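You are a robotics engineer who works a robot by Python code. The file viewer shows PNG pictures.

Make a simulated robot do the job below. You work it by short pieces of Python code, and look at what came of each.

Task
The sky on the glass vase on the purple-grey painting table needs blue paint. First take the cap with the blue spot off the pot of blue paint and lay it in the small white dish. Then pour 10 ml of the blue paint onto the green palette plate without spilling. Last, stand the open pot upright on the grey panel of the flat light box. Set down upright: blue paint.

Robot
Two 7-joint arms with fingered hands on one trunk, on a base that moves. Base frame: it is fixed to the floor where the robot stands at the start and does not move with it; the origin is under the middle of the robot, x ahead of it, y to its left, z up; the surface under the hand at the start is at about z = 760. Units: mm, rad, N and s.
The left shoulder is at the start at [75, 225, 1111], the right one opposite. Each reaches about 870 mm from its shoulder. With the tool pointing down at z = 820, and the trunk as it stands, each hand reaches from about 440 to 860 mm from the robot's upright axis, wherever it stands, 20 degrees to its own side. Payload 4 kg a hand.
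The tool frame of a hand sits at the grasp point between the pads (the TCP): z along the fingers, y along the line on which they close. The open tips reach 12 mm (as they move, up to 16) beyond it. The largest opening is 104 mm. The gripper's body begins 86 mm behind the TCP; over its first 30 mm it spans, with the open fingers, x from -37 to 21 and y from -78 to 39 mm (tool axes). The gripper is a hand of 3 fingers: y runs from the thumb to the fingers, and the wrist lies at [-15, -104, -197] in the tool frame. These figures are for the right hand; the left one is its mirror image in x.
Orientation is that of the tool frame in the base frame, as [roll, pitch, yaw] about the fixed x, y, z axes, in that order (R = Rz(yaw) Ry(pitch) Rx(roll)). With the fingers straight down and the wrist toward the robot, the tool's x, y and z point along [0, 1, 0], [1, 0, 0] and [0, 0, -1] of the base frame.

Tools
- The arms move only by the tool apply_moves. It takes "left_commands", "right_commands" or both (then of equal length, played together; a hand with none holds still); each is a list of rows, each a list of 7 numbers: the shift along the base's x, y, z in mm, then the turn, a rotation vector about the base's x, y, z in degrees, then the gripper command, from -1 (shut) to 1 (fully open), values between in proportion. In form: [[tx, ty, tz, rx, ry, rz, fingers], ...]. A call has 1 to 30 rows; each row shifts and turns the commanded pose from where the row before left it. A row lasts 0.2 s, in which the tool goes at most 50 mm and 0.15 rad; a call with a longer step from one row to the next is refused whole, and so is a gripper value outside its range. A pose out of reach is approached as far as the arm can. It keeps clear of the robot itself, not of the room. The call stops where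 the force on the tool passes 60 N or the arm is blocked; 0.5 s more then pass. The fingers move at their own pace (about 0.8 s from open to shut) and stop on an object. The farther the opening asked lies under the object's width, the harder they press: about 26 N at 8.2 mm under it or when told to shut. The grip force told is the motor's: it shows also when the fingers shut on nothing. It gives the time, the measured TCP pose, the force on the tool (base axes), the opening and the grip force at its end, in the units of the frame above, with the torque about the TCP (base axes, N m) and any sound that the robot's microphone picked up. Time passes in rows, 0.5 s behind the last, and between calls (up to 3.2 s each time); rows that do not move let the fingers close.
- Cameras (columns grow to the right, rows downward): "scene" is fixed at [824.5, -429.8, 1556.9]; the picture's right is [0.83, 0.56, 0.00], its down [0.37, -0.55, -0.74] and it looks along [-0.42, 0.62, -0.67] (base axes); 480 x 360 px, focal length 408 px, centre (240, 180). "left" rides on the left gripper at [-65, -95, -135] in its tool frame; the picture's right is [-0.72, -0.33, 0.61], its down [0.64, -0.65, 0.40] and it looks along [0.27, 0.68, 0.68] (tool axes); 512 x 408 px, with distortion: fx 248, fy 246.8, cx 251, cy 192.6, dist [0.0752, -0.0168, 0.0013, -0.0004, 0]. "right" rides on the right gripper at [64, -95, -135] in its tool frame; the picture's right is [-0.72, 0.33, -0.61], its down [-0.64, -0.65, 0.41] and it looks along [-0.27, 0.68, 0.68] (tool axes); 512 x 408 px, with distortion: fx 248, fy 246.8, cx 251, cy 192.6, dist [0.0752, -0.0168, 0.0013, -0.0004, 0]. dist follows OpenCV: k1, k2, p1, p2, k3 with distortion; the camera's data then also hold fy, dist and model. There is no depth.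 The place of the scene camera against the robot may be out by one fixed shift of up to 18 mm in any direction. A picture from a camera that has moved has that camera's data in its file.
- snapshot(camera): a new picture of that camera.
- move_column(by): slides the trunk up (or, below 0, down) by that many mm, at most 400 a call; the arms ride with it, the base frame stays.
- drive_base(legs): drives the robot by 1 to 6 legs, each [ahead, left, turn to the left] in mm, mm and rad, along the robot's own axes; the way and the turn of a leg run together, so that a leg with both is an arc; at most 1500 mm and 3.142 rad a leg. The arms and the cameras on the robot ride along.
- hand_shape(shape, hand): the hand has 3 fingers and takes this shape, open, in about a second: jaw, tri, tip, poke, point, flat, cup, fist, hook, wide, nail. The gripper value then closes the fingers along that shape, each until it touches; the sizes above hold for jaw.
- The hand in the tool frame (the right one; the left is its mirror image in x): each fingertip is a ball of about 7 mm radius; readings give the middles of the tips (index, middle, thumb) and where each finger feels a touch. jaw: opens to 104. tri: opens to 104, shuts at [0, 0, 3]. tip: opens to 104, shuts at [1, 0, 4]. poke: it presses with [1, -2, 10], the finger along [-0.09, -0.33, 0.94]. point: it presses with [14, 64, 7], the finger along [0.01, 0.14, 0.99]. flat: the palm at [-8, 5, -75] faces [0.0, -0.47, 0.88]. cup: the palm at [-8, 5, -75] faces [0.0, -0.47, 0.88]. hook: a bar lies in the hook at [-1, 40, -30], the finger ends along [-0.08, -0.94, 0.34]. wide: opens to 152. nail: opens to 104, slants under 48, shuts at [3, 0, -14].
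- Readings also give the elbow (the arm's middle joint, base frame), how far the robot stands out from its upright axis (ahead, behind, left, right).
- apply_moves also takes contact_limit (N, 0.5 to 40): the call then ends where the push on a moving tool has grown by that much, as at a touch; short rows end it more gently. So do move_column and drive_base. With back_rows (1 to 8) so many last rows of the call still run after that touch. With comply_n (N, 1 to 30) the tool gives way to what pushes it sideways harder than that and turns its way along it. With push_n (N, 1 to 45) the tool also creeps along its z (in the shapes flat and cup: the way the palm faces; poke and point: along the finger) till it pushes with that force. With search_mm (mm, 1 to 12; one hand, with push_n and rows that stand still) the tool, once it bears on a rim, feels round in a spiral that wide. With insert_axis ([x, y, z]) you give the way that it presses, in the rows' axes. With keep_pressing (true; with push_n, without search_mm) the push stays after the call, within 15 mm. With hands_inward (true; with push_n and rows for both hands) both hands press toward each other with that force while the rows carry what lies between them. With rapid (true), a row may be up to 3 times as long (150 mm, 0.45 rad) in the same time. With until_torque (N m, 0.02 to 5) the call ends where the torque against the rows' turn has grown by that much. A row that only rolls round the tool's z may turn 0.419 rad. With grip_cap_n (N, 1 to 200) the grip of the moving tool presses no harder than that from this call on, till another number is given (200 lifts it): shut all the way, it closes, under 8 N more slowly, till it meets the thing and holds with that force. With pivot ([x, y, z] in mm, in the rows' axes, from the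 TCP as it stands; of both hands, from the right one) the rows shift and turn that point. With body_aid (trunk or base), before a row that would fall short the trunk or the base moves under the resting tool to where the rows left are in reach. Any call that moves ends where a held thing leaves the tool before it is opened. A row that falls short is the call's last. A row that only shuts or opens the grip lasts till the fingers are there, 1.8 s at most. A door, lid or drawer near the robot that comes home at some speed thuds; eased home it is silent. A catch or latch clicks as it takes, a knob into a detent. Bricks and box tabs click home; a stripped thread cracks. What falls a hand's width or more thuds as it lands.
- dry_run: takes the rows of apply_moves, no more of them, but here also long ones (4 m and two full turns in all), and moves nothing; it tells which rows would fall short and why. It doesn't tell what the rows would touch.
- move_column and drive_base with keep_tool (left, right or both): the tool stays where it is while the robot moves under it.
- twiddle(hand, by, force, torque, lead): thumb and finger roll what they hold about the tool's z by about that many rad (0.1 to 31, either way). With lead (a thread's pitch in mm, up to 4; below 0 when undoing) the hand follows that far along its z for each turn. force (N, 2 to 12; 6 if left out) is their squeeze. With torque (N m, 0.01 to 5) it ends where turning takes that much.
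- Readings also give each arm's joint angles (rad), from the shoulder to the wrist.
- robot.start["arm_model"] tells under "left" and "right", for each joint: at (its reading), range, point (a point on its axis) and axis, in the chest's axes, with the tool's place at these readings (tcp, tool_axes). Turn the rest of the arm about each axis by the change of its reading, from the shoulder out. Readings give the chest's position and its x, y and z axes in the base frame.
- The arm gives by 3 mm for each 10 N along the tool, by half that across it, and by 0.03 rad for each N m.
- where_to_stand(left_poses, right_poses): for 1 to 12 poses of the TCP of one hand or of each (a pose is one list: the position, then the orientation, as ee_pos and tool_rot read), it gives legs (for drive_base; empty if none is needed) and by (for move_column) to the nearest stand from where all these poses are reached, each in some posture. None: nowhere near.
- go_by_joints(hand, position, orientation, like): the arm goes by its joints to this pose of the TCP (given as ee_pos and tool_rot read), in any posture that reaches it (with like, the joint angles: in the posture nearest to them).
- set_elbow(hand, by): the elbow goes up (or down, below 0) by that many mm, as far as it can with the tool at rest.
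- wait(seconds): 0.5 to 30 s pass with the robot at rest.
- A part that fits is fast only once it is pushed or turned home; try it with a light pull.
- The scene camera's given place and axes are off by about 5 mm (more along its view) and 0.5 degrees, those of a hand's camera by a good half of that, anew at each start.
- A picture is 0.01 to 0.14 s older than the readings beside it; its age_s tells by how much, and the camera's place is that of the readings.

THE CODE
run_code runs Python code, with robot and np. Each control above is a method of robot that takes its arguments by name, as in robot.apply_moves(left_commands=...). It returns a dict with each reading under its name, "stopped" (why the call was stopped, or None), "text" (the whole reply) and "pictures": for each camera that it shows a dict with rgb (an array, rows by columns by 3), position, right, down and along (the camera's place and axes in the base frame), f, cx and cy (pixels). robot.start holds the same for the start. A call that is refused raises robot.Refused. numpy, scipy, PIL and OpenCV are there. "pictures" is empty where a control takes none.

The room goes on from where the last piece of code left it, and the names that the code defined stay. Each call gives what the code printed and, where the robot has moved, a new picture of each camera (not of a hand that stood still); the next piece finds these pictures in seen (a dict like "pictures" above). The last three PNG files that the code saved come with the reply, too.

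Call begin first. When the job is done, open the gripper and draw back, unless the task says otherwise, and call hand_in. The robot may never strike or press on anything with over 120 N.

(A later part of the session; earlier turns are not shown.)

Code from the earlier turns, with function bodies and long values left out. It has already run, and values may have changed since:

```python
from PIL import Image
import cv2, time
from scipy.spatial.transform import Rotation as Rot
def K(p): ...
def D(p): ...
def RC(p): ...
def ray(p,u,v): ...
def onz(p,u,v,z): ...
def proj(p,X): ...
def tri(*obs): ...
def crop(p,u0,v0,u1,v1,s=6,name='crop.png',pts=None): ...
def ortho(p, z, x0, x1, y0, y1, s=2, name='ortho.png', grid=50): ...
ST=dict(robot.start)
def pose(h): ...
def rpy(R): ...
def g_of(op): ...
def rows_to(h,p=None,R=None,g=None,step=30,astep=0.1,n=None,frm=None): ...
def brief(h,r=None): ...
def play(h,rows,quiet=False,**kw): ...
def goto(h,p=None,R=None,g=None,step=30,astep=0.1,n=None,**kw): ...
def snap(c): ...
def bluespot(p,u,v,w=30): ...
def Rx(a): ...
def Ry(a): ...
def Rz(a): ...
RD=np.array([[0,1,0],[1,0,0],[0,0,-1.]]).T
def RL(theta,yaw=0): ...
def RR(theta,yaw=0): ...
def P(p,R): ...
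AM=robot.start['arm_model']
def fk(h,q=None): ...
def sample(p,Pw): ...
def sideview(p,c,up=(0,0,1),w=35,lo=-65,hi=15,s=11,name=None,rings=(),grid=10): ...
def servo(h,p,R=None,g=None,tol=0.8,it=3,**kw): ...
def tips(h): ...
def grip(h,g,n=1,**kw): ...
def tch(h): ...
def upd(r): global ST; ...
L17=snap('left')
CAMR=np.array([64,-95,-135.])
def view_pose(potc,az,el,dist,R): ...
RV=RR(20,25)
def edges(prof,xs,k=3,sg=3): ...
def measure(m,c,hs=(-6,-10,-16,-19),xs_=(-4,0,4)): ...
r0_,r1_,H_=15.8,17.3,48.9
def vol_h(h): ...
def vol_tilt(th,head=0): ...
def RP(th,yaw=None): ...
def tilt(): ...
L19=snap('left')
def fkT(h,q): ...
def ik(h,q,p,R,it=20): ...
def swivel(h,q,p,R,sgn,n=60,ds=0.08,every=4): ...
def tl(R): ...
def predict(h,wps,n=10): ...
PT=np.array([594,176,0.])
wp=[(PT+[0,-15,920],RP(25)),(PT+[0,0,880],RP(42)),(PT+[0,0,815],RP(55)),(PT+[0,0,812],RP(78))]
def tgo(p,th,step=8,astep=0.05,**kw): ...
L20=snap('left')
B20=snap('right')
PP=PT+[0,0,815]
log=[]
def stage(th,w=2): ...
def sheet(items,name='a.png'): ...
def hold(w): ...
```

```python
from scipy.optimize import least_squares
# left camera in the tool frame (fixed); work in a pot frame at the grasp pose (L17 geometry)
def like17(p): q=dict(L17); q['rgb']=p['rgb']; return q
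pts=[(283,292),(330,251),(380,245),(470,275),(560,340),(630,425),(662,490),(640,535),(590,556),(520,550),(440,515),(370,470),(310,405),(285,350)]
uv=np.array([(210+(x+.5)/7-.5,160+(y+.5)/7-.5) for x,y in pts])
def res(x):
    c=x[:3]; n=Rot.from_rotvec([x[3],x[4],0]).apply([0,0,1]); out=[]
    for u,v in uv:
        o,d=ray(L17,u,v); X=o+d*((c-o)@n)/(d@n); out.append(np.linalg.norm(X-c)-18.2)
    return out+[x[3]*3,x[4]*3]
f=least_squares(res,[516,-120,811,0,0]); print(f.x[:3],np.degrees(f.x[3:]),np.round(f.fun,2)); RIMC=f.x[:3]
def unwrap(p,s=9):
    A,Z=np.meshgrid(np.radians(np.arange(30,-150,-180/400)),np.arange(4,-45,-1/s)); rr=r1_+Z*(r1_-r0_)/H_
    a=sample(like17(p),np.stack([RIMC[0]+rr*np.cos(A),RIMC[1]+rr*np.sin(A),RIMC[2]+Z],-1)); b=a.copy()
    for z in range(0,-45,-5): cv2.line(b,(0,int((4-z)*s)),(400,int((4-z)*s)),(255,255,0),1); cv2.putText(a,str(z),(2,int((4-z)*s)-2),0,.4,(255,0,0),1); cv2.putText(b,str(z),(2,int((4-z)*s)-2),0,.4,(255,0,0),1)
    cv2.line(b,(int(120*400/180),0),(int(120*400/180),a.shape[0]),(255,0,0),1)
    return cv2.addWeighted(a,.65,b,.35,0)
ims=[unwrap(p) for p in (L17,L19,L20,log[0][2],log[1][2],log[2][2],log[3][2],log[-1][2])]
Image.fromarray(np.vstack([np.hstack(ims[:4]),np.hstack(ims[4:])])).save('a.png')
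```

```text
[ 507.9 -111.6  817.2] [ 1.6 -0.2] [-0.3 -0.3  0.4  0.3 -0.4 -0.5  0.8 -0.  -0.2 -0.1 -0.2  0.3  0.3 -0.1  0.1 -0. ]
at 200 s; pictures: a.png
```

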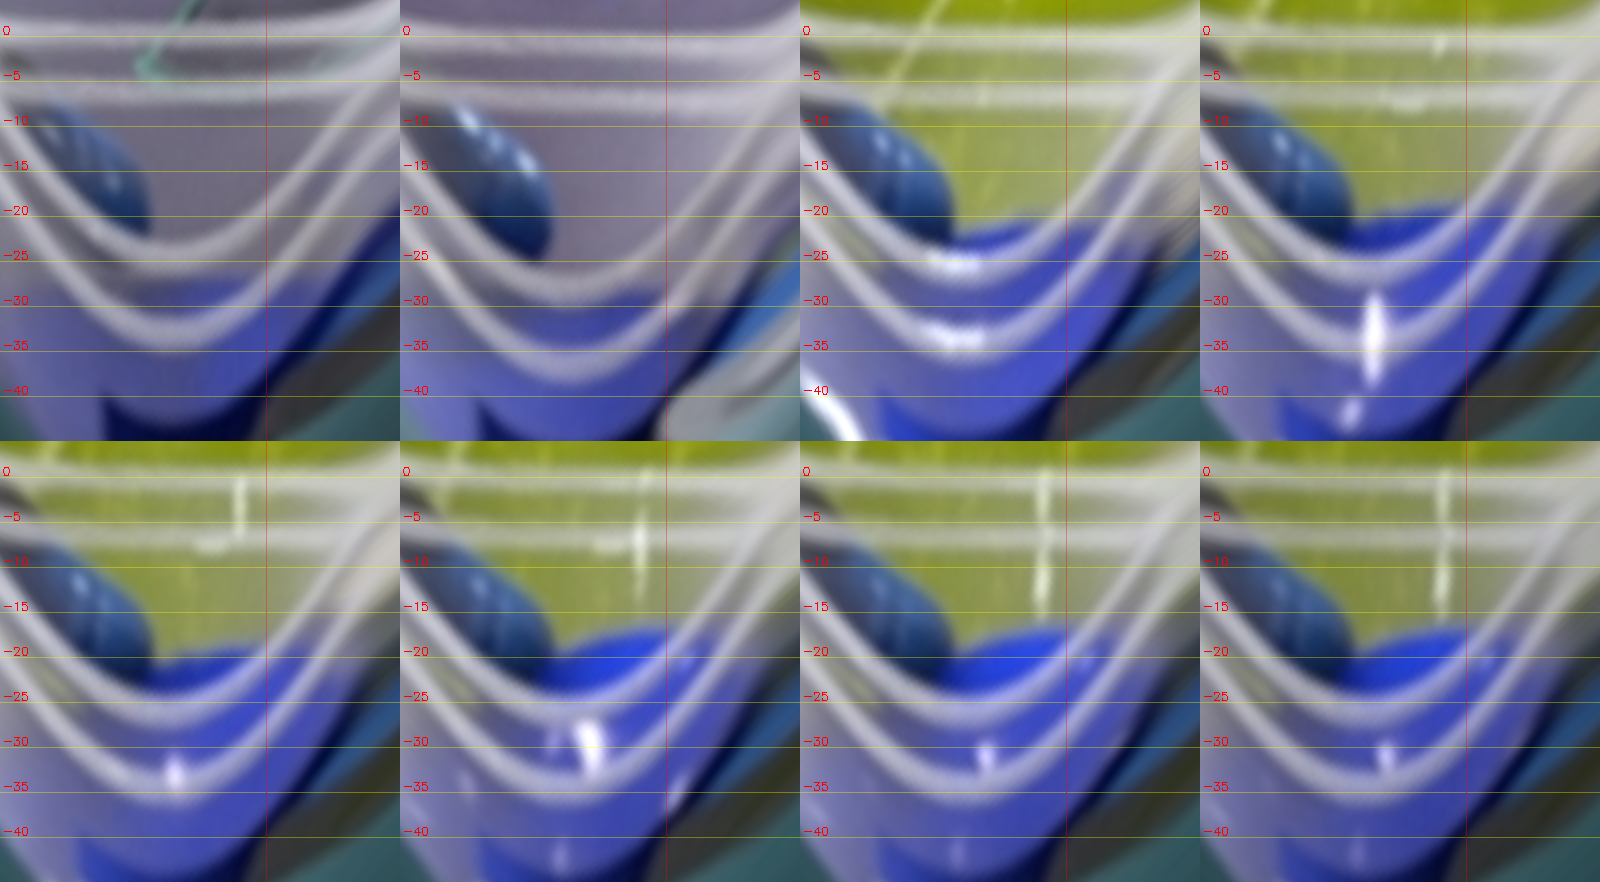

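```python
goto('right',[640,-110,860],RV,step=15)
wp=[(PT+[0,0,818],RP(80)),(PT+[0,0,820],RP(90)),(PT+[0,0,822],RP(100)),(PT+[0,0,824],RP(110)),(PT+[0,0,826],RP(120))]
predict('left',wp)
rows=[];f=pose('left')
for w in wp: rows+=rows_to('left',w[0],w[1],n=4,frm=f); f=w
print(len(rows),robot.dry_run(left_commands=rows)['text'])
```

```text
right t 203.1 pos [639.0, -110.2, 859.9] rot [3.136, -1.221, 2.015] F [0.7, -0.3, 0.0] T [-0.04, -0.03, 0.03] open 43.6 gf 0.1 stop None
[0.85, 1.06, -0.78, 1.9, 0.67, -1.64, 1.1] elbow [284.6 346.4 981.8] wrist [ 505.7  115.4 1014.3]
[0.94, 1.0, -0.89, 1.85, 0.61, -1.77, 1.05] elbow [308.  326.6 985.7] wrist [ 517.2   83.7 1008.7]
[1.01, 0.94, -0.99, 1.79, 0.54, -1.88, 0.99] elbow [328.5 305.6 989.4] wrist [528.1  53.8 997.4]
[1.08, 0.87, -1.09, 1.72, 0.49, -1.98, 0.93] elbow [346.  284.  992.6] wrist [538.   26.5 980.7]
[1.13, 0.8, -1.2, 1.64, 0.43, -2.06, 0.86] elbow [360.5 262.3 994.8] wrist [546.7   2.7 959.2]
20 every row is in reach
left fingertips at the last pose, as now bent (base frame): [[614.0, 184.0, 817.0], [611.0, 193.0, 831.0], [574.0, 173.0, 823.0]]
at 203 s; pictures: scene, right
```

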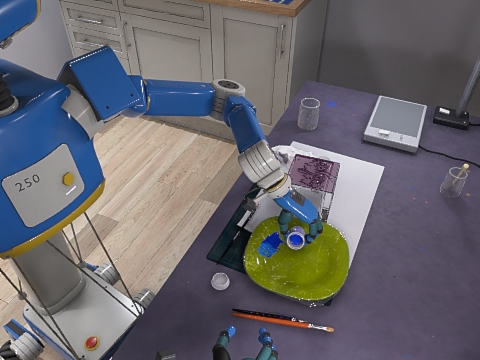

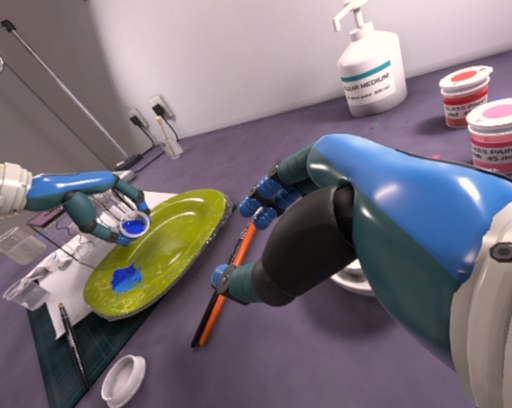

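```python
PP=PT+[0,0,818]
def sheet(items,name='a.png'):
    top=[np.array(Image.fromarray(l['rgb']).crop((220,170,350,300)).resize((390,390),Image.BICUBIC)) for _,_,l,b in items]
    mid=[unwrap(l)[:300,5:395] for _,_,l,b in items]
    bot=[np.array(Image.fromarray(b['rgb']).crop((100,195,190,285)).resize((390,390),Image.BICUBIC)) for _,_,l,b in items]
    Image.fromarray(np.vstack([np.hstack(top),np.hstack(mid),np.hstack(bot)])).save(name)
for th in (70,73,76,79): stage(th,1.5)
sheet(log[-4:])
```

```text
t 204.1 [594.2, 177.2, 817.9] tilt 69.9 [0.738, 1.133, -0.677, 1.944, 0.737, -1.484, 1.154] [257.2, 366.1, 980.7] None []
  tilt 69.73 []
t 206.9 [594.8, 176.7, 817.8] tilt 73.1 [0.775, 1.11, -0.709, 1.934, 0.716, -1.541, 1.14] [267.3, 360.3, 980.4] None []
  tilt 73.11 []
t 209.4 [593.6, 176.2, 818.2] tilt 76.2 [0.806, 1.091, -0.738, 1.923, 0.698, -1.593, 1.124] [275.9, 353.9, 982.2] None []
  tilt 76.21 []
t 211.9 [593.4, 175.5, 817.9] tilt 79.1 [0.834, 1.072, -0.768, 1.909, 0.677, -1.634, 1.11] [284.0, 346.3, 982.1] None []
  tilt 79.13 []
at 213 s; pictures: scene, left, a.png
```

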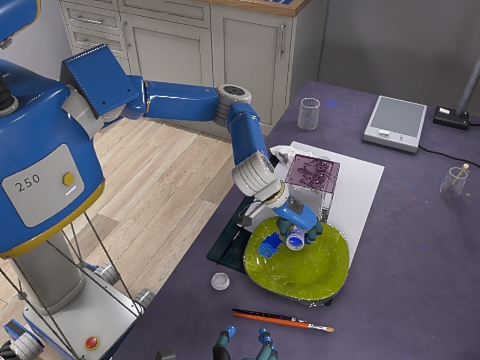

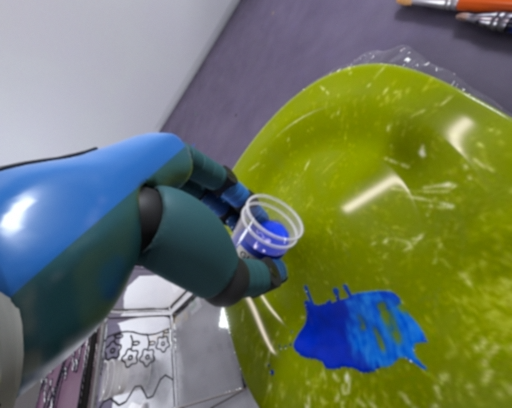

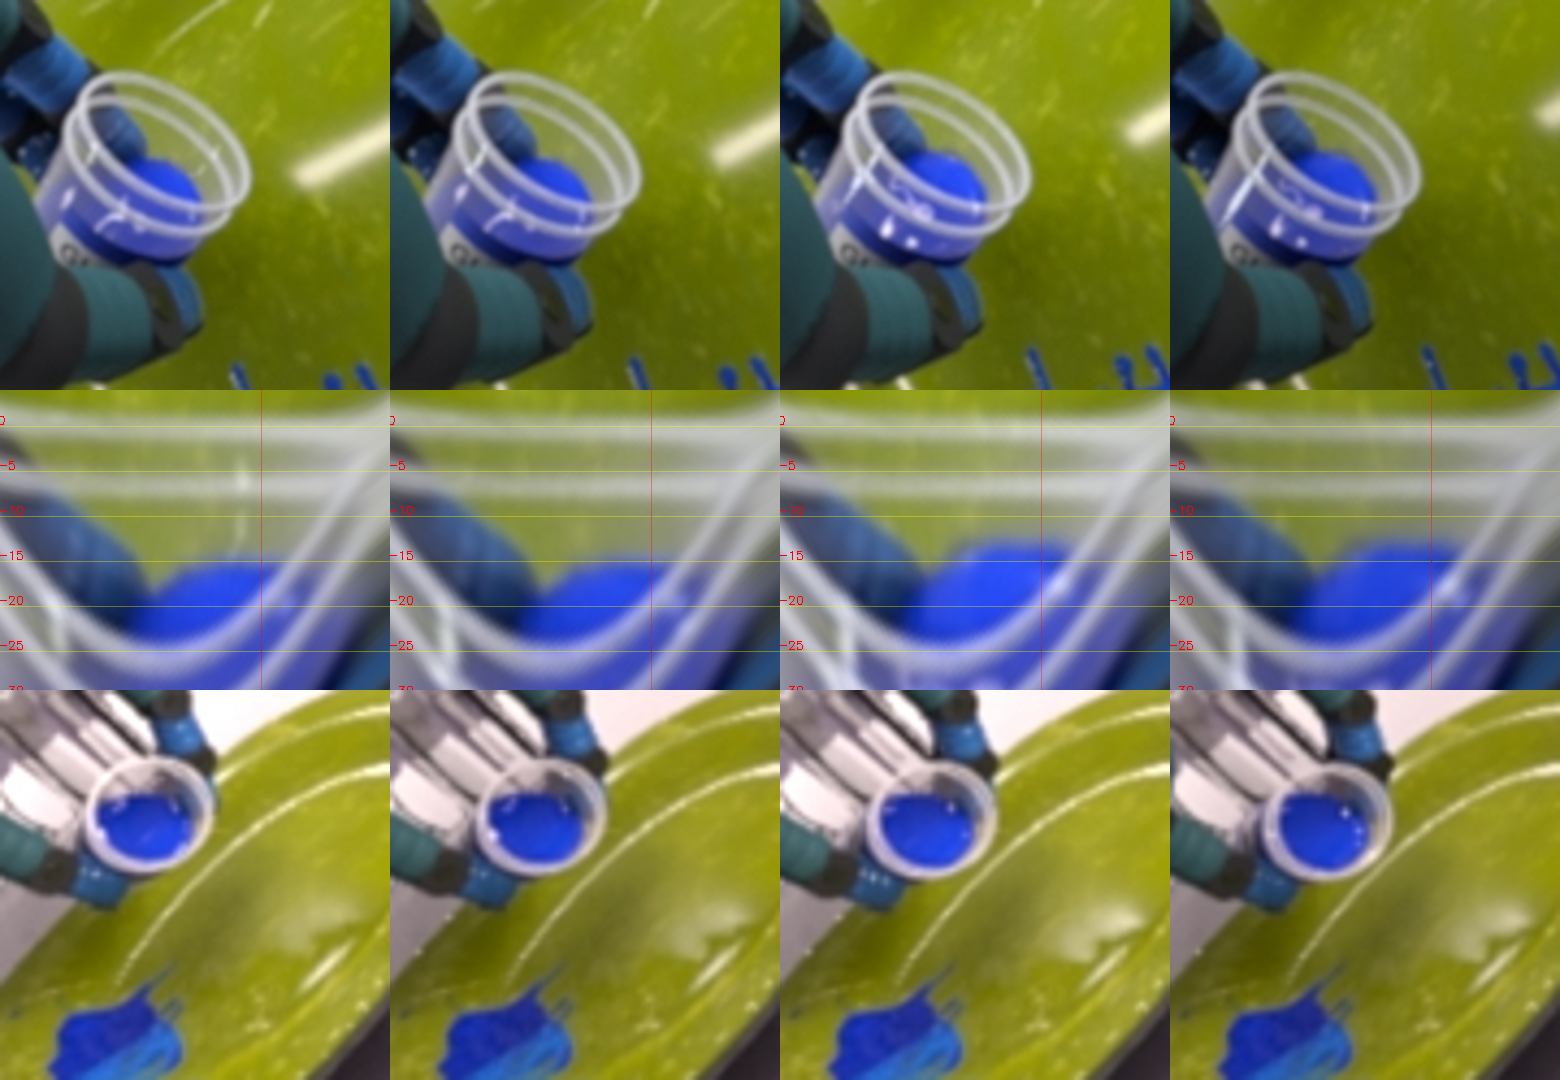

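```python
def newblue(l):
    a=l['rgb'].astype(int); m=(a[...,2]-a[...,0]>50)&(a[...,2]-a[...,1]>40)
    return int(m[190:275,305:400].sum())
print([newblue(x[2]) for x in log])
PP=PT+[0,0,820]
for th in (82,85,88,91):
    stage(th,1.5); print('  newblue',newblue(log[-1][2]))
    if newblue(log[-1][2])>15: break
sheet(log[-4:])
```

```text
[0, 0, 0, 0, 0, 0, 0, 0, 0, 0, 0]
t 214.4 [593.8, 176.1, 818.9] tilt 81.7 [0.86, 1.056, -0.792, 1.899, 0.66, -1.672, 1.094] [289.5, 341.6, 981.5] None []
  tilt 81.65 []
  newblue 0
t 217.7 [593.8, 176.4, 818.8] tilt 85.0 [0.888, 1.033, -0.826, 1.883, 0.637, -1.716, 1.077] [295.9, 335.5, 983.6] None []
  tilt 84.97 []
  newblue 0
t 220.3 [594.9, 174.0, 820.3] tilt 88.1 [0.916, 1.012, -0.857, 1.869, 0.611, -1.759, 1.063] [302.3, 329.7, 985.7] None []
  tilt 87.95 []
  newblue 0
t 222.6 [592.3, 177.5, 821.0] tilt 91.0 [0.935, 1.0, -0.881, 1.857, 0.6, -1.794, 1.04] [305.4, 326.8, 985.2] None []
  tilt 90.93 []
  newblue 0
at 224 s; pictures: scene, left, a.png
```

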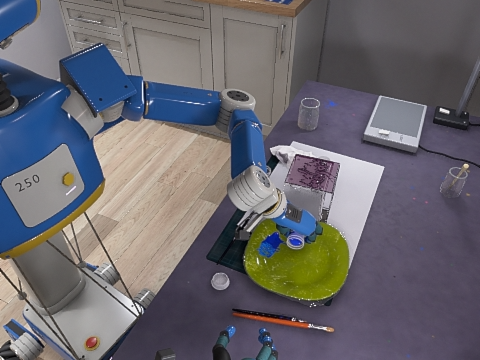

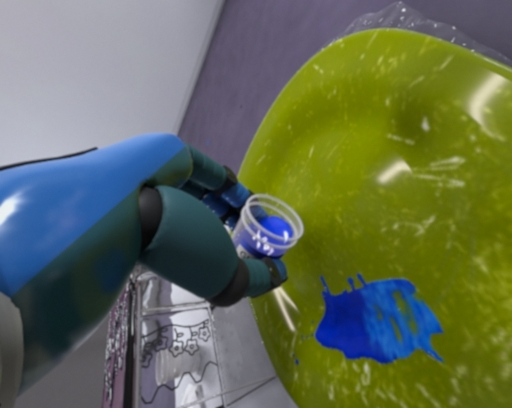

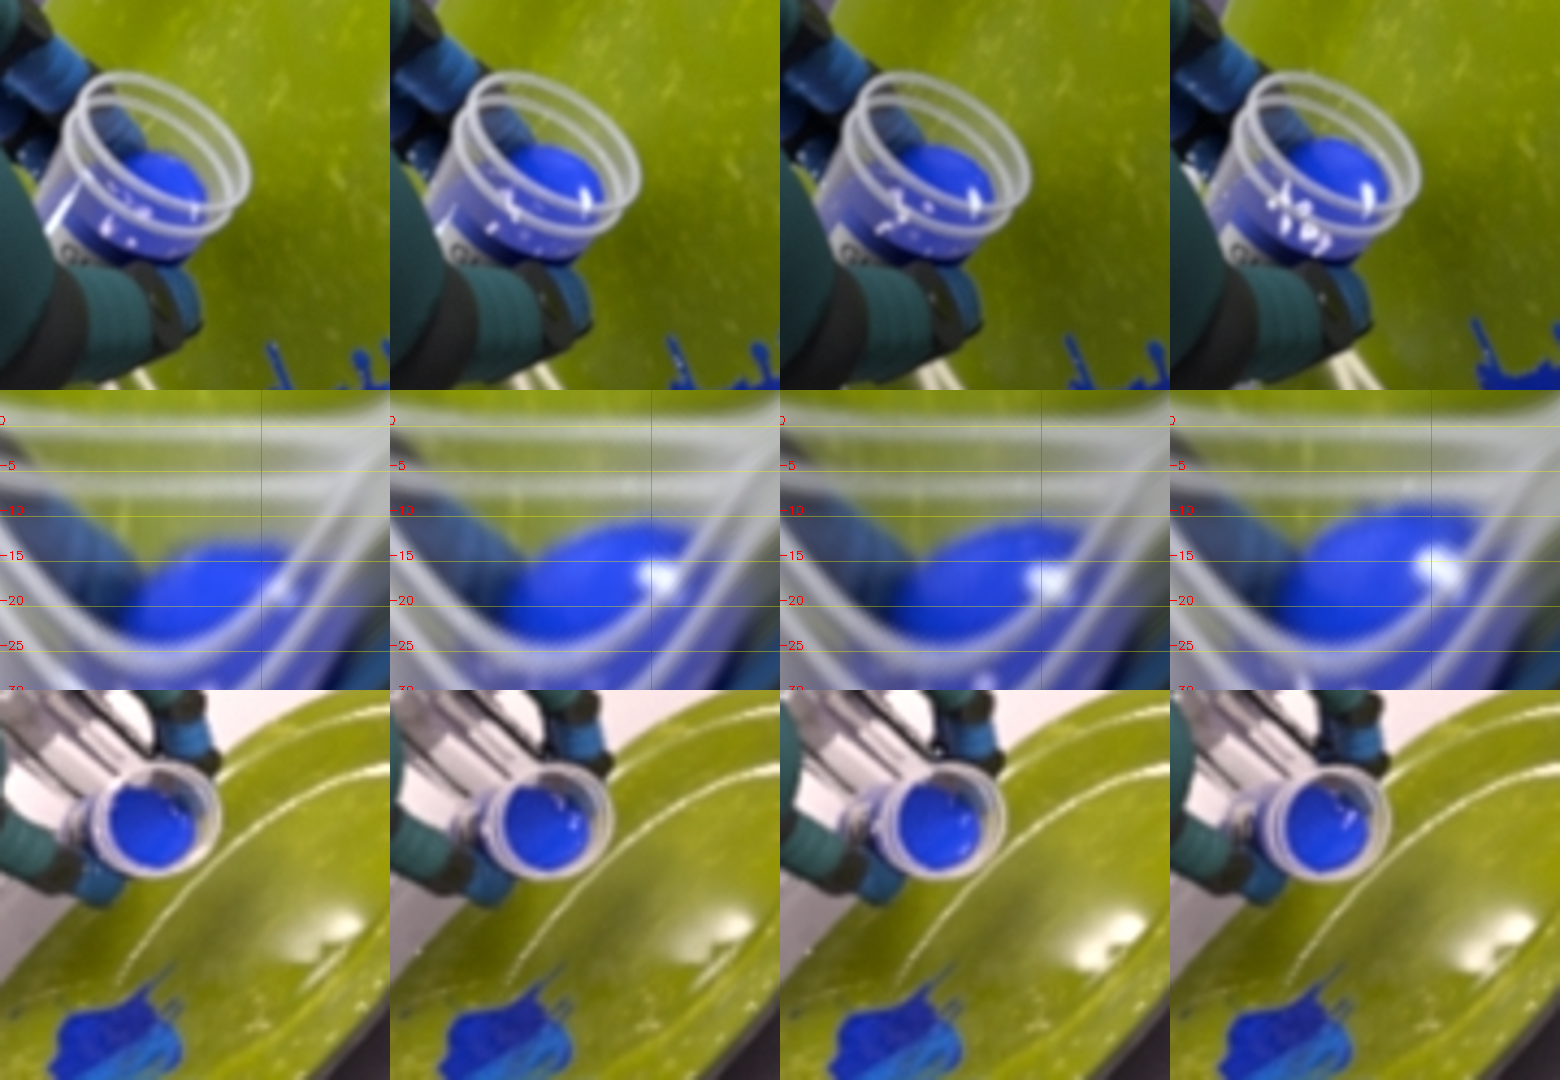

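```python
hold(4); hold(8)
sheet(log[-3:])
wp=[(PT+[0,0,822],RP(100)),(PT+[0,0,826],RP(110)),(PT+[0,0,830],RP(120)),(PT+[0,0,835],RP(130)),(PT+[0,0,840],RP(140)),(PT+[0,0,850],RP(150))]
rows=[];f=pose('left')
for w in wp: rows+=rows_to('left',w[0],w[1],n=5,frm=f); f=w
print(len(rows),robot.dry_run(left_commands=rows)['text'])
predict('left',wp)
```

```text
t 228.2 tilt 90.93 []
t 236.2 tilt 90.93 []
30 every row is in reach
left fingertips at the last pose, as now bent (base frame): [[612.0, 185.0, 843.0], [613.0, 187.0, 860.0], [574.0, 171.0, 849.0]]
[1.01, 0.93, -0.98, 1.79, 0.54, -1.89, 0.98] elbow [328.1 305.2 987.7] wrist [528.1  53.8 997.4]
[1.07, 0.87, -1.08, 1.72, 0.48, -1.98, 0.92] elbow [345.8 283.9 991.9] wrist [538.   26.5 982.7]
[1.13, 0.81, -1.18, 1.65, 0.43, -2.06, 0.85] elbow [360.4 262.6 995.4] wrist [546.7   2.7 963.2]
[1.18, 0.75, -1.29, 1.57, 0.38, -2.13, 0.77] elbow [372.2 241.9 998.2] wrist [553.9 -17.  940.7]
[1.22, 0.69, -1.39, 1.49, 0.33, -2.18, 0.69] elbow [381.4 222.2 999.6] wrist [559.3 -31.8 915. ]
[1.26, 0.64, -1.5, 1.42, 0.29, -2.22, 0.61] elbow [ 388.4  205.  1002.5] wrist [562.8 -41.5 892. ]
at 236 s; pictures: scene, a.png
```

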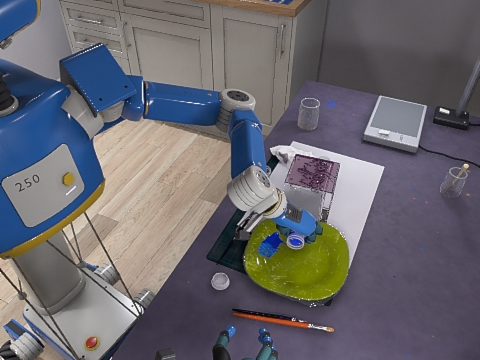

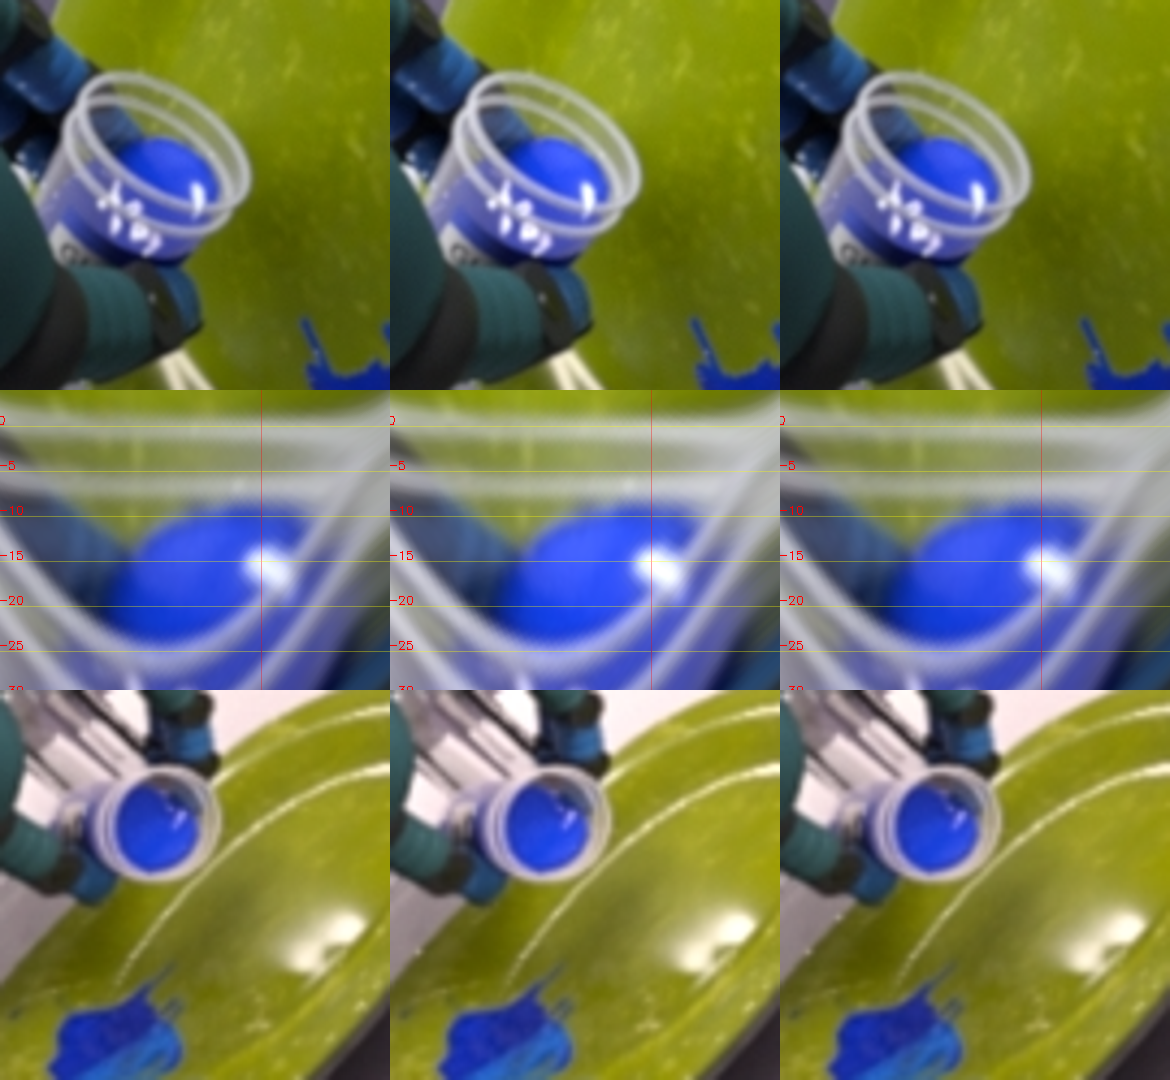

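```python
def edge_h(l):
    A,Z=np.meshgrid(np.radians(np.arange(-78,-98,-2.)),np.arange(8,-25,-0.2)); rr=r1_+Z*(r1_-r0_)/H_
    a=sample(like17(l),np.stack([RIMC[0]+rr*np.cos(A),RIMC[1]+rr*np.sin(A),RIMC[2]+Z],-1)).astype(float).mean(1)
    m=(a[:,2]-a[:,1]>35); return round(float(Z[np.argmax(m),0]),1) if m.any() else None
print([edge_h(x[2]) for x in log])
PP=PT+[0,0,824]
for th in (93.5,96,98.5,101):
    stage(th,1.5); e=edge_h(log[-1][2]); print('  edge',e)
    if e>-3: break
sheet(log[-4:])
```

```text
[-19.2, -19.0, -16.8, -16.6, -16.6, -16.6, -16.8, -14.8, -14.8, -12.6, -12.8, -12.6, -10.2, -10.4, -8.2, -8.2, -8.2]
t 237.0 [595.6, 176.5, 824.2] tilt 93.7 [0.963, 0.977, -0.908, 1.833, 0.585, -1.827, 1.019] [314.8, 316.4, 987.1] None []
  tilt 93.63 []
  edge -8.2
t 239.3 [593.9, 174.6, 823.4] tilt 95.9 [0.979, 0.962, -0.93, 1.826, 0.567, -1.857, 1.009] [323.5, 311.0, 988.4] None []
  tilt 96.03 []
  edge -8.2
t 241.7 [594.2, 176.4, 823.1] tilt 98.6 [0.995, 0.948, -0.958, 1.812, 0.545, -1.881, 0.995] [322.5, 308.2, 985.9] None []
  tilt 98.67 []
  edge -4.4
t 244.2 [594.1, 175.8, 824.3] tilt 100.8 [1.012, 0.935, -0.977, 1.799, 0.536, -1.908, 0.977] [325.1, 304.5, 985.3] None []
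  tilt 100.79 []
  edge -4.4
at 246 s; pictures: scene, left, a.png
```

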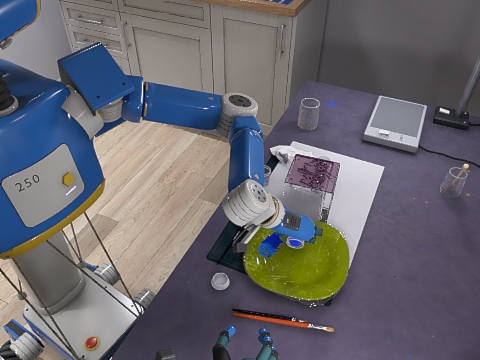

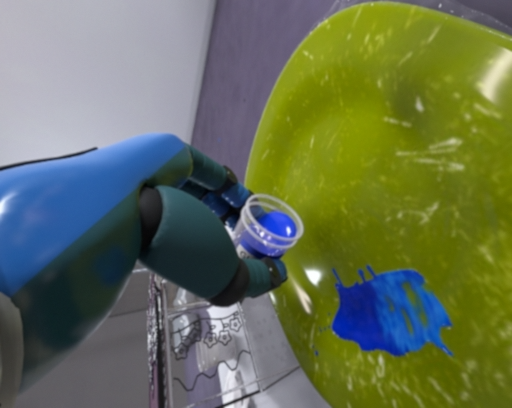

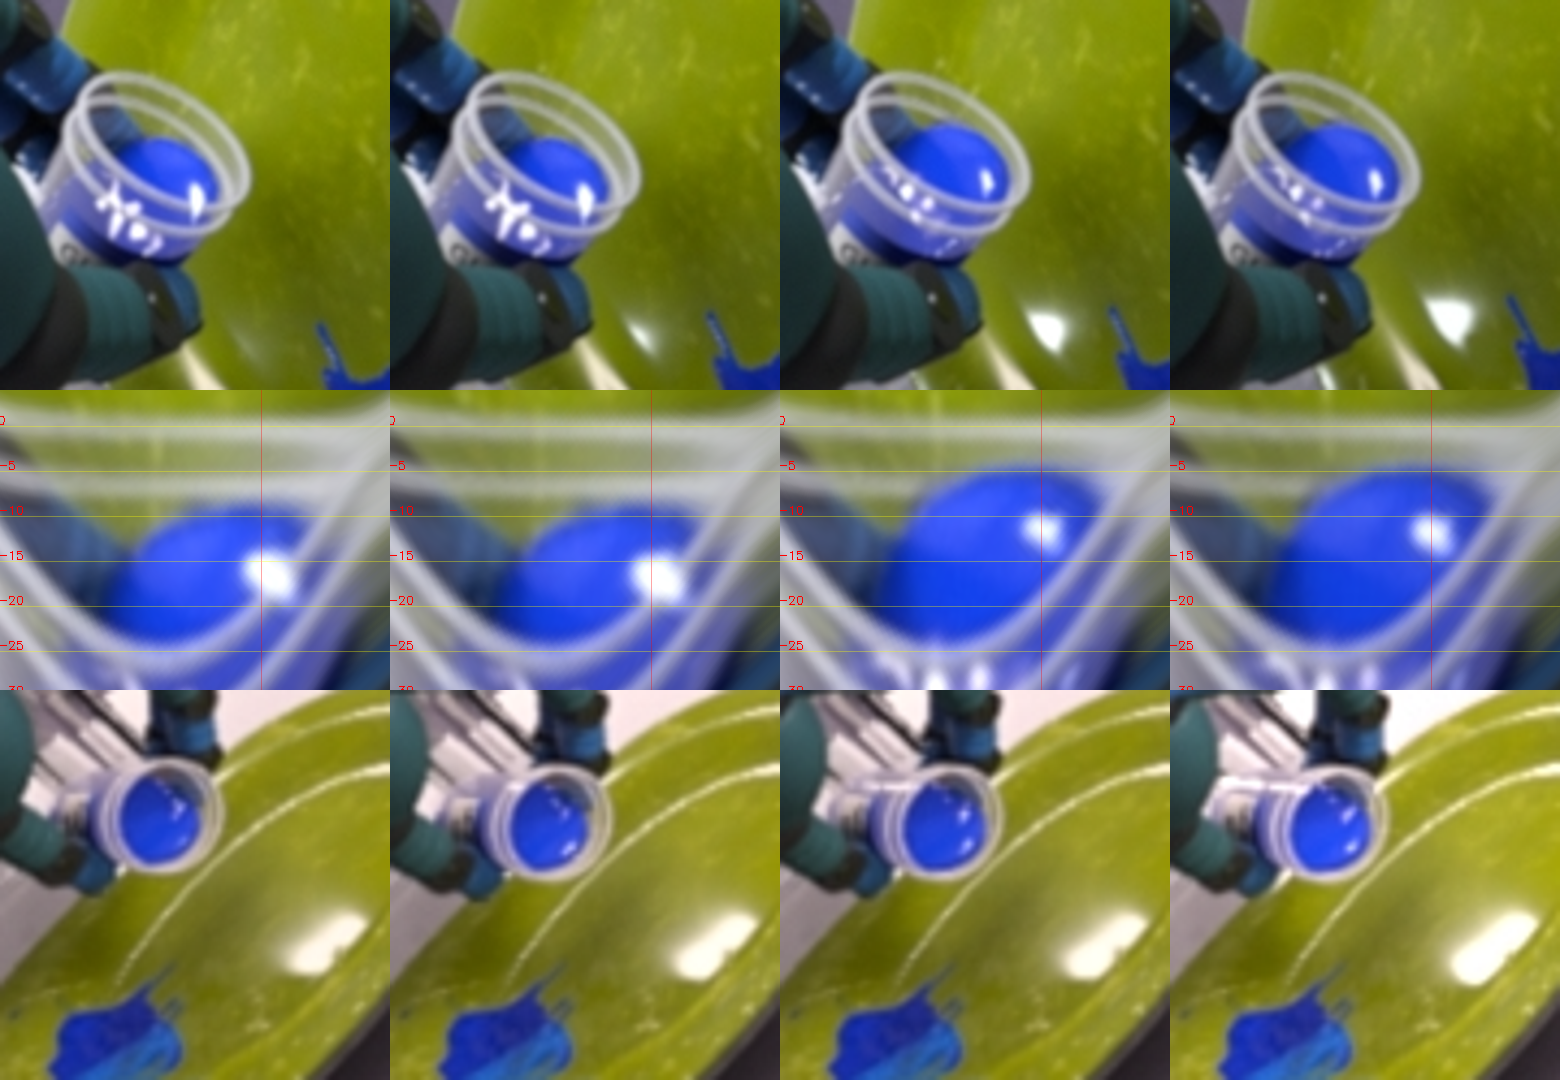

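```python
def look():
    l=snap('left'); b=snap('right'); log.append((tilt(),ST['t'],l,b)); return l
def outblue(l):
    a=l['rgb'].astype(int); m=(a[...,2]-a[...,0]>50)&(a[...,2]-a[...,1]>40)
    return int(m[170:262,304:380].sum())
n0=len(log); flow=False
for th in (103,105):
    tgo(PP,th,step=4,astep=0.02); l=look(); print('  edge',edge_h(l),outblue(l))
    for k in range(3):
        if outblue(l)>15: flow=True; break
        upd(robot.wait(seconds=0.7)); l=look(); print('  t',ST['t'],'edge',edge_h(l),outblue(l))
    if flow or outblue(l)>15: flow=True; break
if flow:
    tgo(PP,80,astep=0.12); look()
sheet(log[-4:])
```

```text
t 246.4 [594.8, 177.3, 824.8] tilt 103.2 [1.028, 0.916, -1.004, 1.778, 0.517, -1.936, 0.967] [335.0, 300.1, 987.9] None []
  edge -4.4 0
  t 247.1 edge -4.4 0
  t 247.8 edge -4.4 0
  t 248.5 edge -4.4 0
t 249.4 [593.2, 175.4, 823.7] tilt 104.9 [1.035, 0.906, -1.021, 1.777, 0.503, -1.95, 0.956] [334.2, 297.1, 987.1] None []
  edge -1.4 0
  t 250.3 edge 2.2 515
t 251.8 [593.0, 174.9, 823.3] tilt 79.8 [0.843, 1.072, -0.768, 1.918, 0.677, -1.649, 1.101] [280.0, 350.1, 983.4] None []
at 252 s; pictures: scene, left, a.png
```

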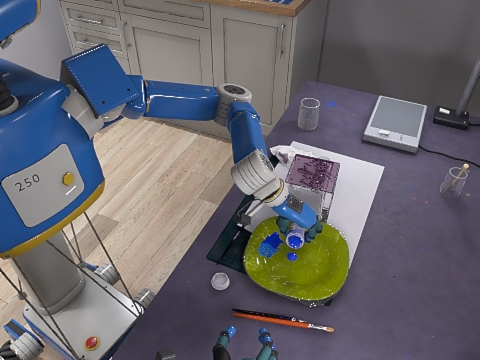

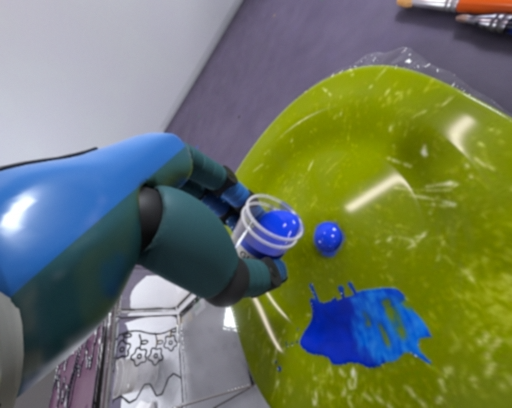

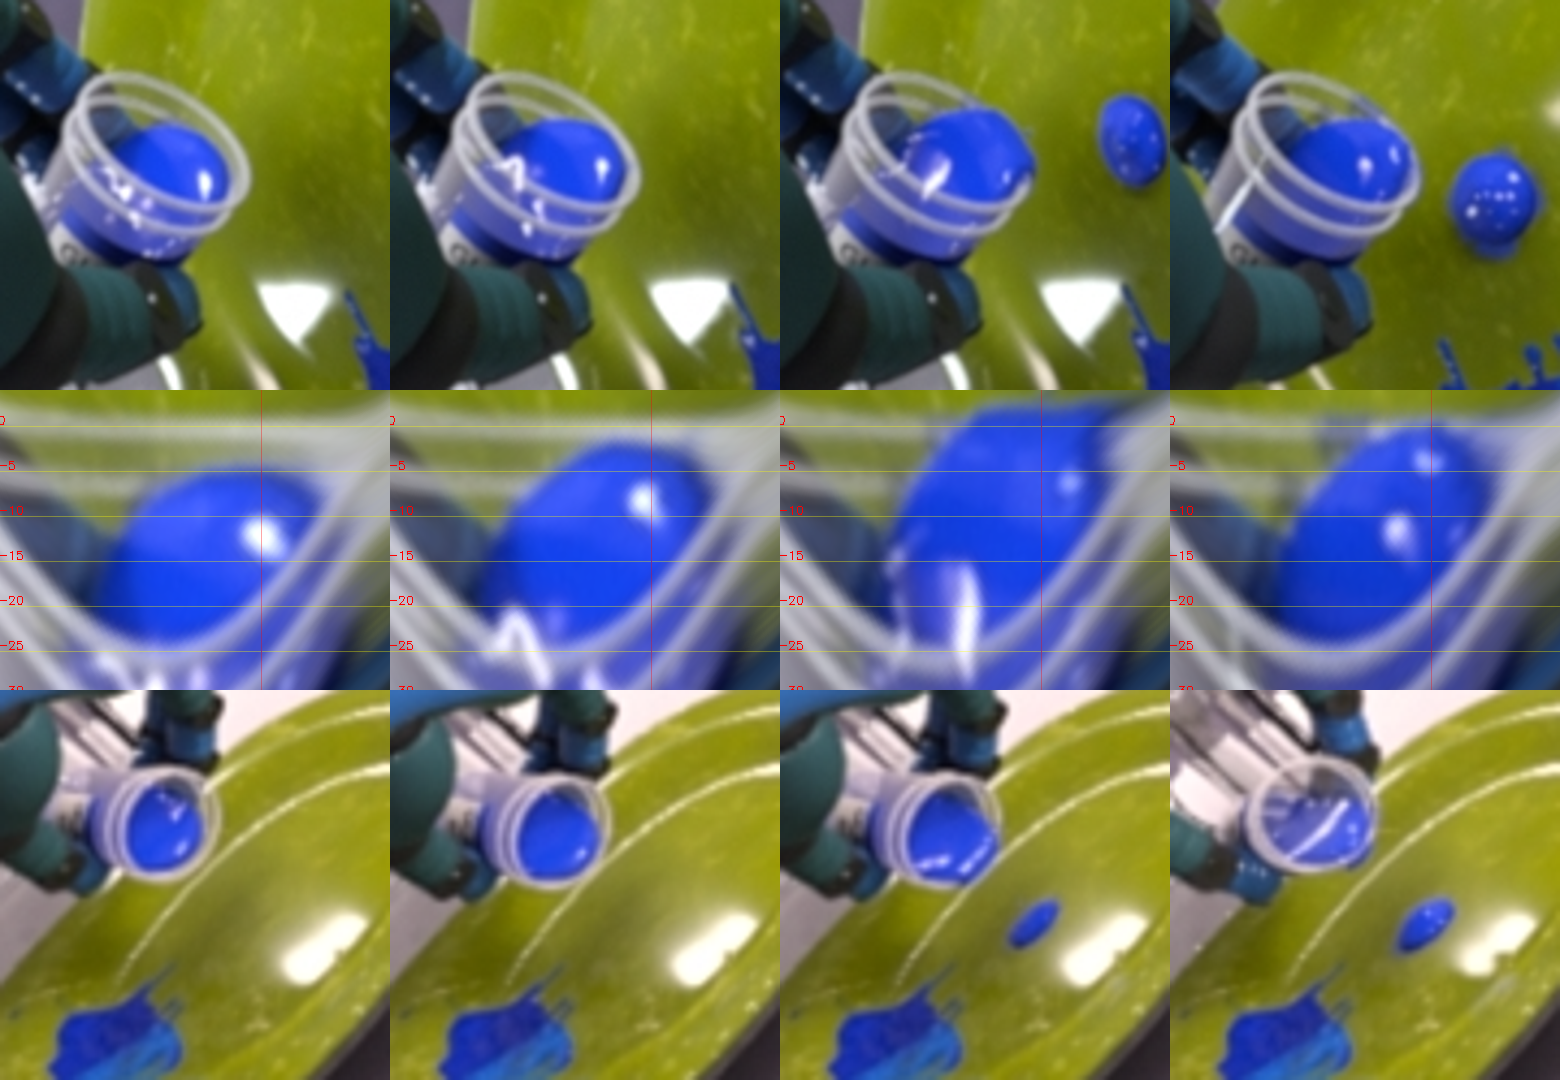

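```python
def blobmask(p,c,rad=45):
    a=p['rgb'].astype(float); sc=(a[...,2]-a[...,1])/(a[...,2]+a[...,1]+1)
    m=(sc>-0.1).astype('u1'); uv=proj(p,c)[0]
    n,l,st,ce=cv2.connectedComponentsWithStats(m); i=l[int(round(uv[1])),int(round(uv[0]))]
    return (l==i), ce[i], st[i]
Lb,Bb=log[-1][2],log[-1][3]
print(tri((Lb,328.3,236.5),(Bb,159,249.3)), tri((log[-2][2],337.5,217),(log[-2][3],158.5,249.3)))
BC=tri((Lb,328.3,236.5),(Bb,159,249.3))[0]
print(ST['right_joint angles'])
for yaw,pit,az in [(25,-60,220),(35,-60,230),(45,-55,240)]:
    R=Rz(yaw)@Ry(pit)@RD; t2,uv,dt=view_pose(BC,az,11,260,R); print(yaw,pit,az,t2,np.array(uv),'cam',t2+R@CAMR)
    predict('right',[(t2+[0,-60,60],R),(t2,R)])
    rows=rows_to('right',t2+[0,-60,60],R)+rows_to('right',t2,R,frm=(t2+[0,-60,60],R))
    print(robot.dry_run(right_commands=rows)['text'])
```

```text
(array([597.1, 153. , 769.2]), [2.6, 2.6]) (array([597. , 154.7, 768.9]), [2.3, 2.3])
[0.864, 0.616, -0.702, 1.23, -1.021, 0.852, -3.016]
25 -60 220 [577.7   0.4 833.6] [ 43.4 196. ] cam [401.6 -11.1 818.8]
[0.44, 0.38, -0.77, 2.05, -3.74, 0.72, -2.1] elbow [ 233.  -429.2  789.2] wrist [ 381.9 -167.6  901.8]
[0.37, 0.18, -0.83, 1.82, -4.03, 0.61, -1.97] elbow [ 209.5 -367.6  764.7] wrist [ 381.9 -107.6  841.8]
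right hand would fall short: row 13, 14, 15, 16, 17, 18, 19 (row 13: joint 5, 7 at its end (1 is at the shoulder); short by 4.0 mm and 0.052 rad; another posture of the arm reaches the last pose; with body_aid the robot looks for a place from which the rows are in reach)
right fingertips at the last pose, as now bent (base frame): [[592.0, 15.0, 856.0], [599.0, -1.0, 856.0], [568.0, -3.0, 807.0]]
35 -60 230 [604.5  -0.7 833.6] [ 43.4 196. ] cam [433.1 -42.6 818.8]
[0.45, 0.39, -0.64, 1.94, -3.38, 0.43, -2.36] elbow [ 237.8 -434.6  793.9] wrist [ 430.4 -201.   901.8]
[0.36, 0.15, -0.65, 1.73, -3.59, 0.29, -2.39] elbow [ 210.1 -361.9  764.6] wrist [ 430.4 -141.   841.8]
right hand would fall short: row 15, 16, 17, 18 (row 15: joint 5, 7 at its end (1 is at the shoulder); short by 4.0 mm and 0.052 rad; another posture of the arm reaches the last pose; with body_aid the robot looks for a place from which the rows are in reach)
right fingertips at the last pose, as now bent (base frame): [[616.0, 15.0, 855.0], [626.0, 1.0, 855.0], [595.0, -6.0, 806.0]]
45 -55 240 [631.5   3.4 819.2] [ 65.8 176.1] cam [469.5 -68.1 818.8]
[0.59, 0.49, -0.66, 1.79, -2.78, 0.3, -2.74] elbow [ 276.4 -455.6  830.5] wrist [ 485.6 -223.9  906.8]
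[0.54, 0.27, -0.69, 1.59, -2.92, 0.2, -2.81] elbow [ 264.6 -392.5  799.8] wrist [ 485.6 -163.9  846.8]
every row is in reach
right fingertips at the last pose, as now bent (base frame): [[641.0, 23.0, 840.0], [653.0, 11.0, 840.0], [622.0, -5.0, 794.0]]
at 253 s; pictures: scene
```

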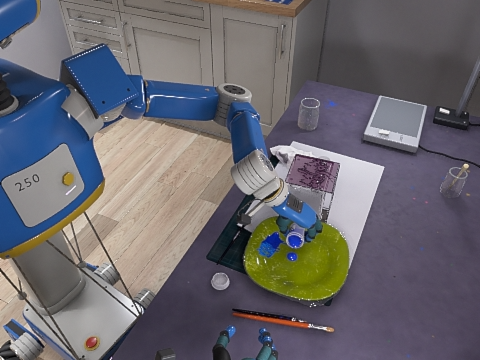

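```python
HP=np.array([[6,30,4,8],[-11,30,4,8],[0,-30,3,9],[0,-45,-20,11],[0,-58,-50,14],[0,-55,-86,24],[-8,-20,-100,32],[-11,45,-40,11],[-15,25,-86,16],[-15,-70,-150,42],[-15,-104,-197,48],[64,-95,-135,25]],float)
def floor_at(x,y):
    z=760 if x>385-0.11*(y+100)-40 else 0
    if np.hypot(x-608,y-160)<160: z=790
    if np.hypot(x-714,y+146)<75: z=797
    if np.hypot(x-492,y-2)<45: z=778
    return z
def clear(t,R):
    W=HP[:,:3]@R.T+t; return min(w[2]-r-floor_at(w[0],w[1]) for w,r in zip(W,HP[:,3]))
rng=np.array(AM['right']['range']); cands=[]
for yaw in range(-30,50,10):
  for th in (20,30,40):
    for ro in (20,35,50):
      R=RR(th,yaw)@Rz(-ro)
      for az in range(200,290,10):
        for el,ds in ((17,250),(20,220),(14,280)):
          t2,uv,dt=view_pose(BC,az,el,ds,R)
          if 60<uv[0]<175 and 60<uv[1]<340 and clear(t2,R)>18: cands.append((el,yaw,th,ro,az,ds,t2,R,uv))
print(len(cands))
good=[]
for c in cands:
    q=np.array(ST['right_joint angles']); f=pose('right'); rv=Rot.from_matrix(c[7]@f[1].T).as_rotvec()
    for k in range(1,7): q=ik('right',q,f[0]+(c[6]-f[0])*k/6,Rot.from_rotvec(rv*k/6).as_matrix()@f[1],it=4)
    pts=fkT('right',q)[3]
    good.append((c,q,pts))
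for c,q,pts in sorted(good,key=lambda g:(g[0][0],-abs(g[1][5])))[:25]: print(c[:6],c[6],np.array(c[8]),np.round(q,2).tolist(),pts[3],round(clear(c[6],c[7])))
```

```text
0
at 253 s; pictures: none, as the robot has not moved
```

```python
cands=[]
for yaw in range(-30,70,10):
  for th in (10,20,30,40):
    for ro in (0,20,35,50,65):
      R=RR(th,yaw)@Rz(-ro)
      for az in range(200,300,10):
        for el,ds in ((15,300),(18,300),(18,250),(22,250),(25,220)):
          t2,uv,dt=view_pose(BC,az,el,ds,R)
          if 50<uv[0]<180 and 50<uv[1]<350 and clear(t2,R)>15: cands.append((el,yaw,th,ro,az,ds,t2,R,uv))
print(len(cands))
good=[]
for c in cands[::max(1,len(cands)//250)]:
    q=np.array(ST['right_joint angles']); f=pose('right'); rv=Rot.from_matrix(c[7]@f[1].T).as_rotvec()
    for k in range(1,7): q=ik('right',q,f[0]+(c[6]-f[0])*k/6,Rot.from_rotvec(rv*k/6).as_matrix()@f[1],it=4)
    pts=fkT('right',q)[3]
    if q[4]+q[6]>-5.3: good.append((c,q,pts))
for c,q,pts in sorted(good,key=lambda g:(g[0][0],g[0][5]))[:30]: print(c[:6],c[6],np.array(c[8]),np.round(q,2).tolist(),pts[3],round(clear(c[6],c[7])))
```

```text
120
(15, -20, 20, 65, 230, 300) [553.4  35.6 856.1] [159.7 316.7] [0.68, 0.48, -1.03, 1.69, -1.63, -0.28, -3.43] [ 295.4 -442.3  841.3] 21
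(15, -20, 30, 50, 240, 300) [601.1 -10.9 806.7] [102.2 243. ] [0.47, 0.33, -0.68, 1.64, -2.52, 0.19, -2.61] [ 244.4 -415.4  791.9] 16
(15, -20, 30, 65, 240, 300) [594.6   6.  830.5] [121.8 256.6] [0.64, 0.46, -0.86, 1.61, -1.92, 0.02, -3.2] [ 288.  -441.2  833.9] 34
(15, -10, 30, 50, 250, 300) [629.5  -7.8 806.7] [102.2 243. ] [0.6, 0.32, -0.63, 1.4, -1.32, 0.32, -3.75] [ 281.3 -404.4  815.3] 16
(15, 0, 30, 50, 260, 300) [656.9   0.3 806.7] [102.2 243. ] [0.74, 0.2, -0.49, 1.06, -1.11, 0.66, -4.05] [ 315.2 -361.2  838.9] 16
(15, 30, 20, 65, 290, 300) [707.7  57.1 856.1] [106.  310.6] [-20.08, 47.81, 67.91, -5.57, 53.01, 39.88, -23.35] [ 342.4 -220.4 1128.5] 21
(18, 30, 20, 65, 290, 250) [689.9 106.  855.7] [100. 329.] [-25.14, 16.44, 67.19, 1.52, 89.07, 13.6, 4.26] [  61.3 -149.3 1311.9] 19
(18, 40, 20, 65, 290, 250) [659.1 105.3 855.7] [154.9 334.1] [15.25, 6.63, -9.49, -10.46, 7.61, 7.88, 1.25] [ 247.7 -265.4 1357.5] 19
(18, -30, 20, 50, 230, 300) [577.9  -1.4 845.4] [ 99.3 314. ] [0.47, 0.38, -0.85, 1.78, -4.07, 0.38, -1.01] [ 242.2 -425.   793.4] 21
(18, -30, 40, 65, 230, 300) [569.4   7.7 820.3] [131.8 222.9] [0.55, 0.4, -0.82, 1.82, -3.11, 0.45, -2.16] [ 264.3 -429.7  809.8] 29
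(18, -30, 40, 65, 240, 300) [610.2 -20.8 820.3] [ 79.1 209.5] [0.55, 0.4, -0.71, 1.72, -2.8, 0.37, -2.48] [ 266.8 -429.9  811.8] 29
(18, -20, 20, 50, 230, 300) [564.3  26.1 845.4] [155.1 306.4] [0.38, 0.21, -0.67, 1.71, -2.81, 0.11, -2.4] [ 215.9 -382.3  769.4] 21
(18, -20, 20, 50, 240, 300) [605.   -2.4 845.4] [ 99.3 314. ] [1.15, 0.65, -1.58, 1.63, -1.18, -0.74, -3.14] [ 370.7 -455.2  967.7] 21
(18, -20, 20, 65, 230, 300) [556.3  39.  871.2] [154.9 334.1] [0.52, 0.33, -0.79, 1.7, -2.18, -0.03, -3.07] [ 257.5 -408.7  798.6] 36
(18, -20, 30, 50, 240, 300) [603.3  -7.1 821.8] [100.6 258.9] [0.5, 0.34, -0.69, 1.66, -2.63, 0.22, -2.47] [ 253.3 -416.8  798. ] 31
(18, -20, 30, 65, 230, 300) [556.1  38.4 845.5] [165.1 282. ] [0.52, 0.32, -0.76, 1.73, -2.51, 0.19, -2.78] [ 256.9 -407.9  798. ] 21
(18, -20, 30, 65, 240, 300) [596.8   9.9 845.5] [116.3 272. ] [0.63, 0.43, -0.8, 1.63, -2.08, 0.08, -3.07] [ 287.1 -433.4  829.8] 21
(18, -20, 30, 65, 250, 300) [641.9 -11.1 845.5] [ 58.4 263.4] [0.62, 0.33, -0.61, 1.46, -1.38, 0.27, -3.87] [ 286.6 -406.1  820.2] 49
(18, -20, 40, 65, 240, 300) [595.1   5.1 820.3] [131.8 222.9] [0.67, 0.46, -0.83, 1.65, -2.39, 0.25, -2.75] [ 296.  -440.1  841. ] 29
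(18, -20, 40, 65, 250, 300) [640.1 -15.9 820.3] [ 79.1 209.5] [0.79, 0.51, -0.89, 1.5, -1.85, 0.15, -3.17] [ 321.9 -446.6  872.8] 29
(18, -10, 20, 50, 240, 300) [586.8  22.3 845.4] [155.1 306.4] [0.47, 0.21, -0.58, 1.54, -1.31, 0.28, -3.81] [ 245.2 -378.7  784.8] 21
(18, -10, 20, 50, 250, 300) [631.9   1.3 845.4] [ 99.3 314. ] [0.54, 0.17, -0.46, 1.38, -1.2, 0.41, -3.95] [ 264.9 -365.2  796.1] 21
(18, -10, 30, 50, 250, 300) [631.   -3.6 821.8] [100.6 258.9] [0.64, 0.35, -0.67, 1.42, -1.36, 0.28, -3.65] [ 291.5 -410.8  825.8] 31
(18, -10, 30, 65, 240, 300) [576.6  33.  845.5] [165.1 282. ] [0.59, 0.3, -0.66, 1.55, -1.36, 0.35, -3.89] [ 277.9 -399.2  811.2] 21
(18, -10, 30, 65, 250, 300) [621.7  12.  845.5] [116.3 272. ] [0.64, 0.25, -0.54, 1.38, -1.24, 0.49, -4.05] [ 291.  -382.5  818.7] 21
(18, -10, 40, 65, 250, 300) [620.8   7.  820.3] [131.8 222.9] [0.73, 0.38, -0.72, 1.41, -1.38, 0.42, -3.8] [ 313.5 -413.3  848.2] 29
(18, -10, 40, 65, 260, 300) [668.8  -5.8 820.3] [ 79.1 209.5] [0.8, 0.3, -0.6, 1.17, -1.26, 0.56, -4.01] [ 329.4 -384.2  858.2] 29
(18, 0, 20, 50, 250, 300) [609.7  22.5 845.4] [155.1 306.4] [0.59, 0.15, -0.47, 1.29, -1.1, 0.59, -4.01] [ 278.4 -357.   805.5] 21
(18, 0, 20, 50, 260, 300) [657.7   9.6 845.4] [ 99.3 314. ] [0.72, 0.12, -0.38, 1.05, -1.02, 0.71, -4.13] [ 309.6 -339.5  832.3] 21
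(18, 0, 30, 50, 260, 300) [657.7   4.7 821.8] [100.6 258.9] [0.75, 0.21, -0.51, 1.1, -1.12, 0.63, -3.99] [ 319.4 -363.8  843.6] 31
at 253 s; pictures: none, as the robot has not moved
```

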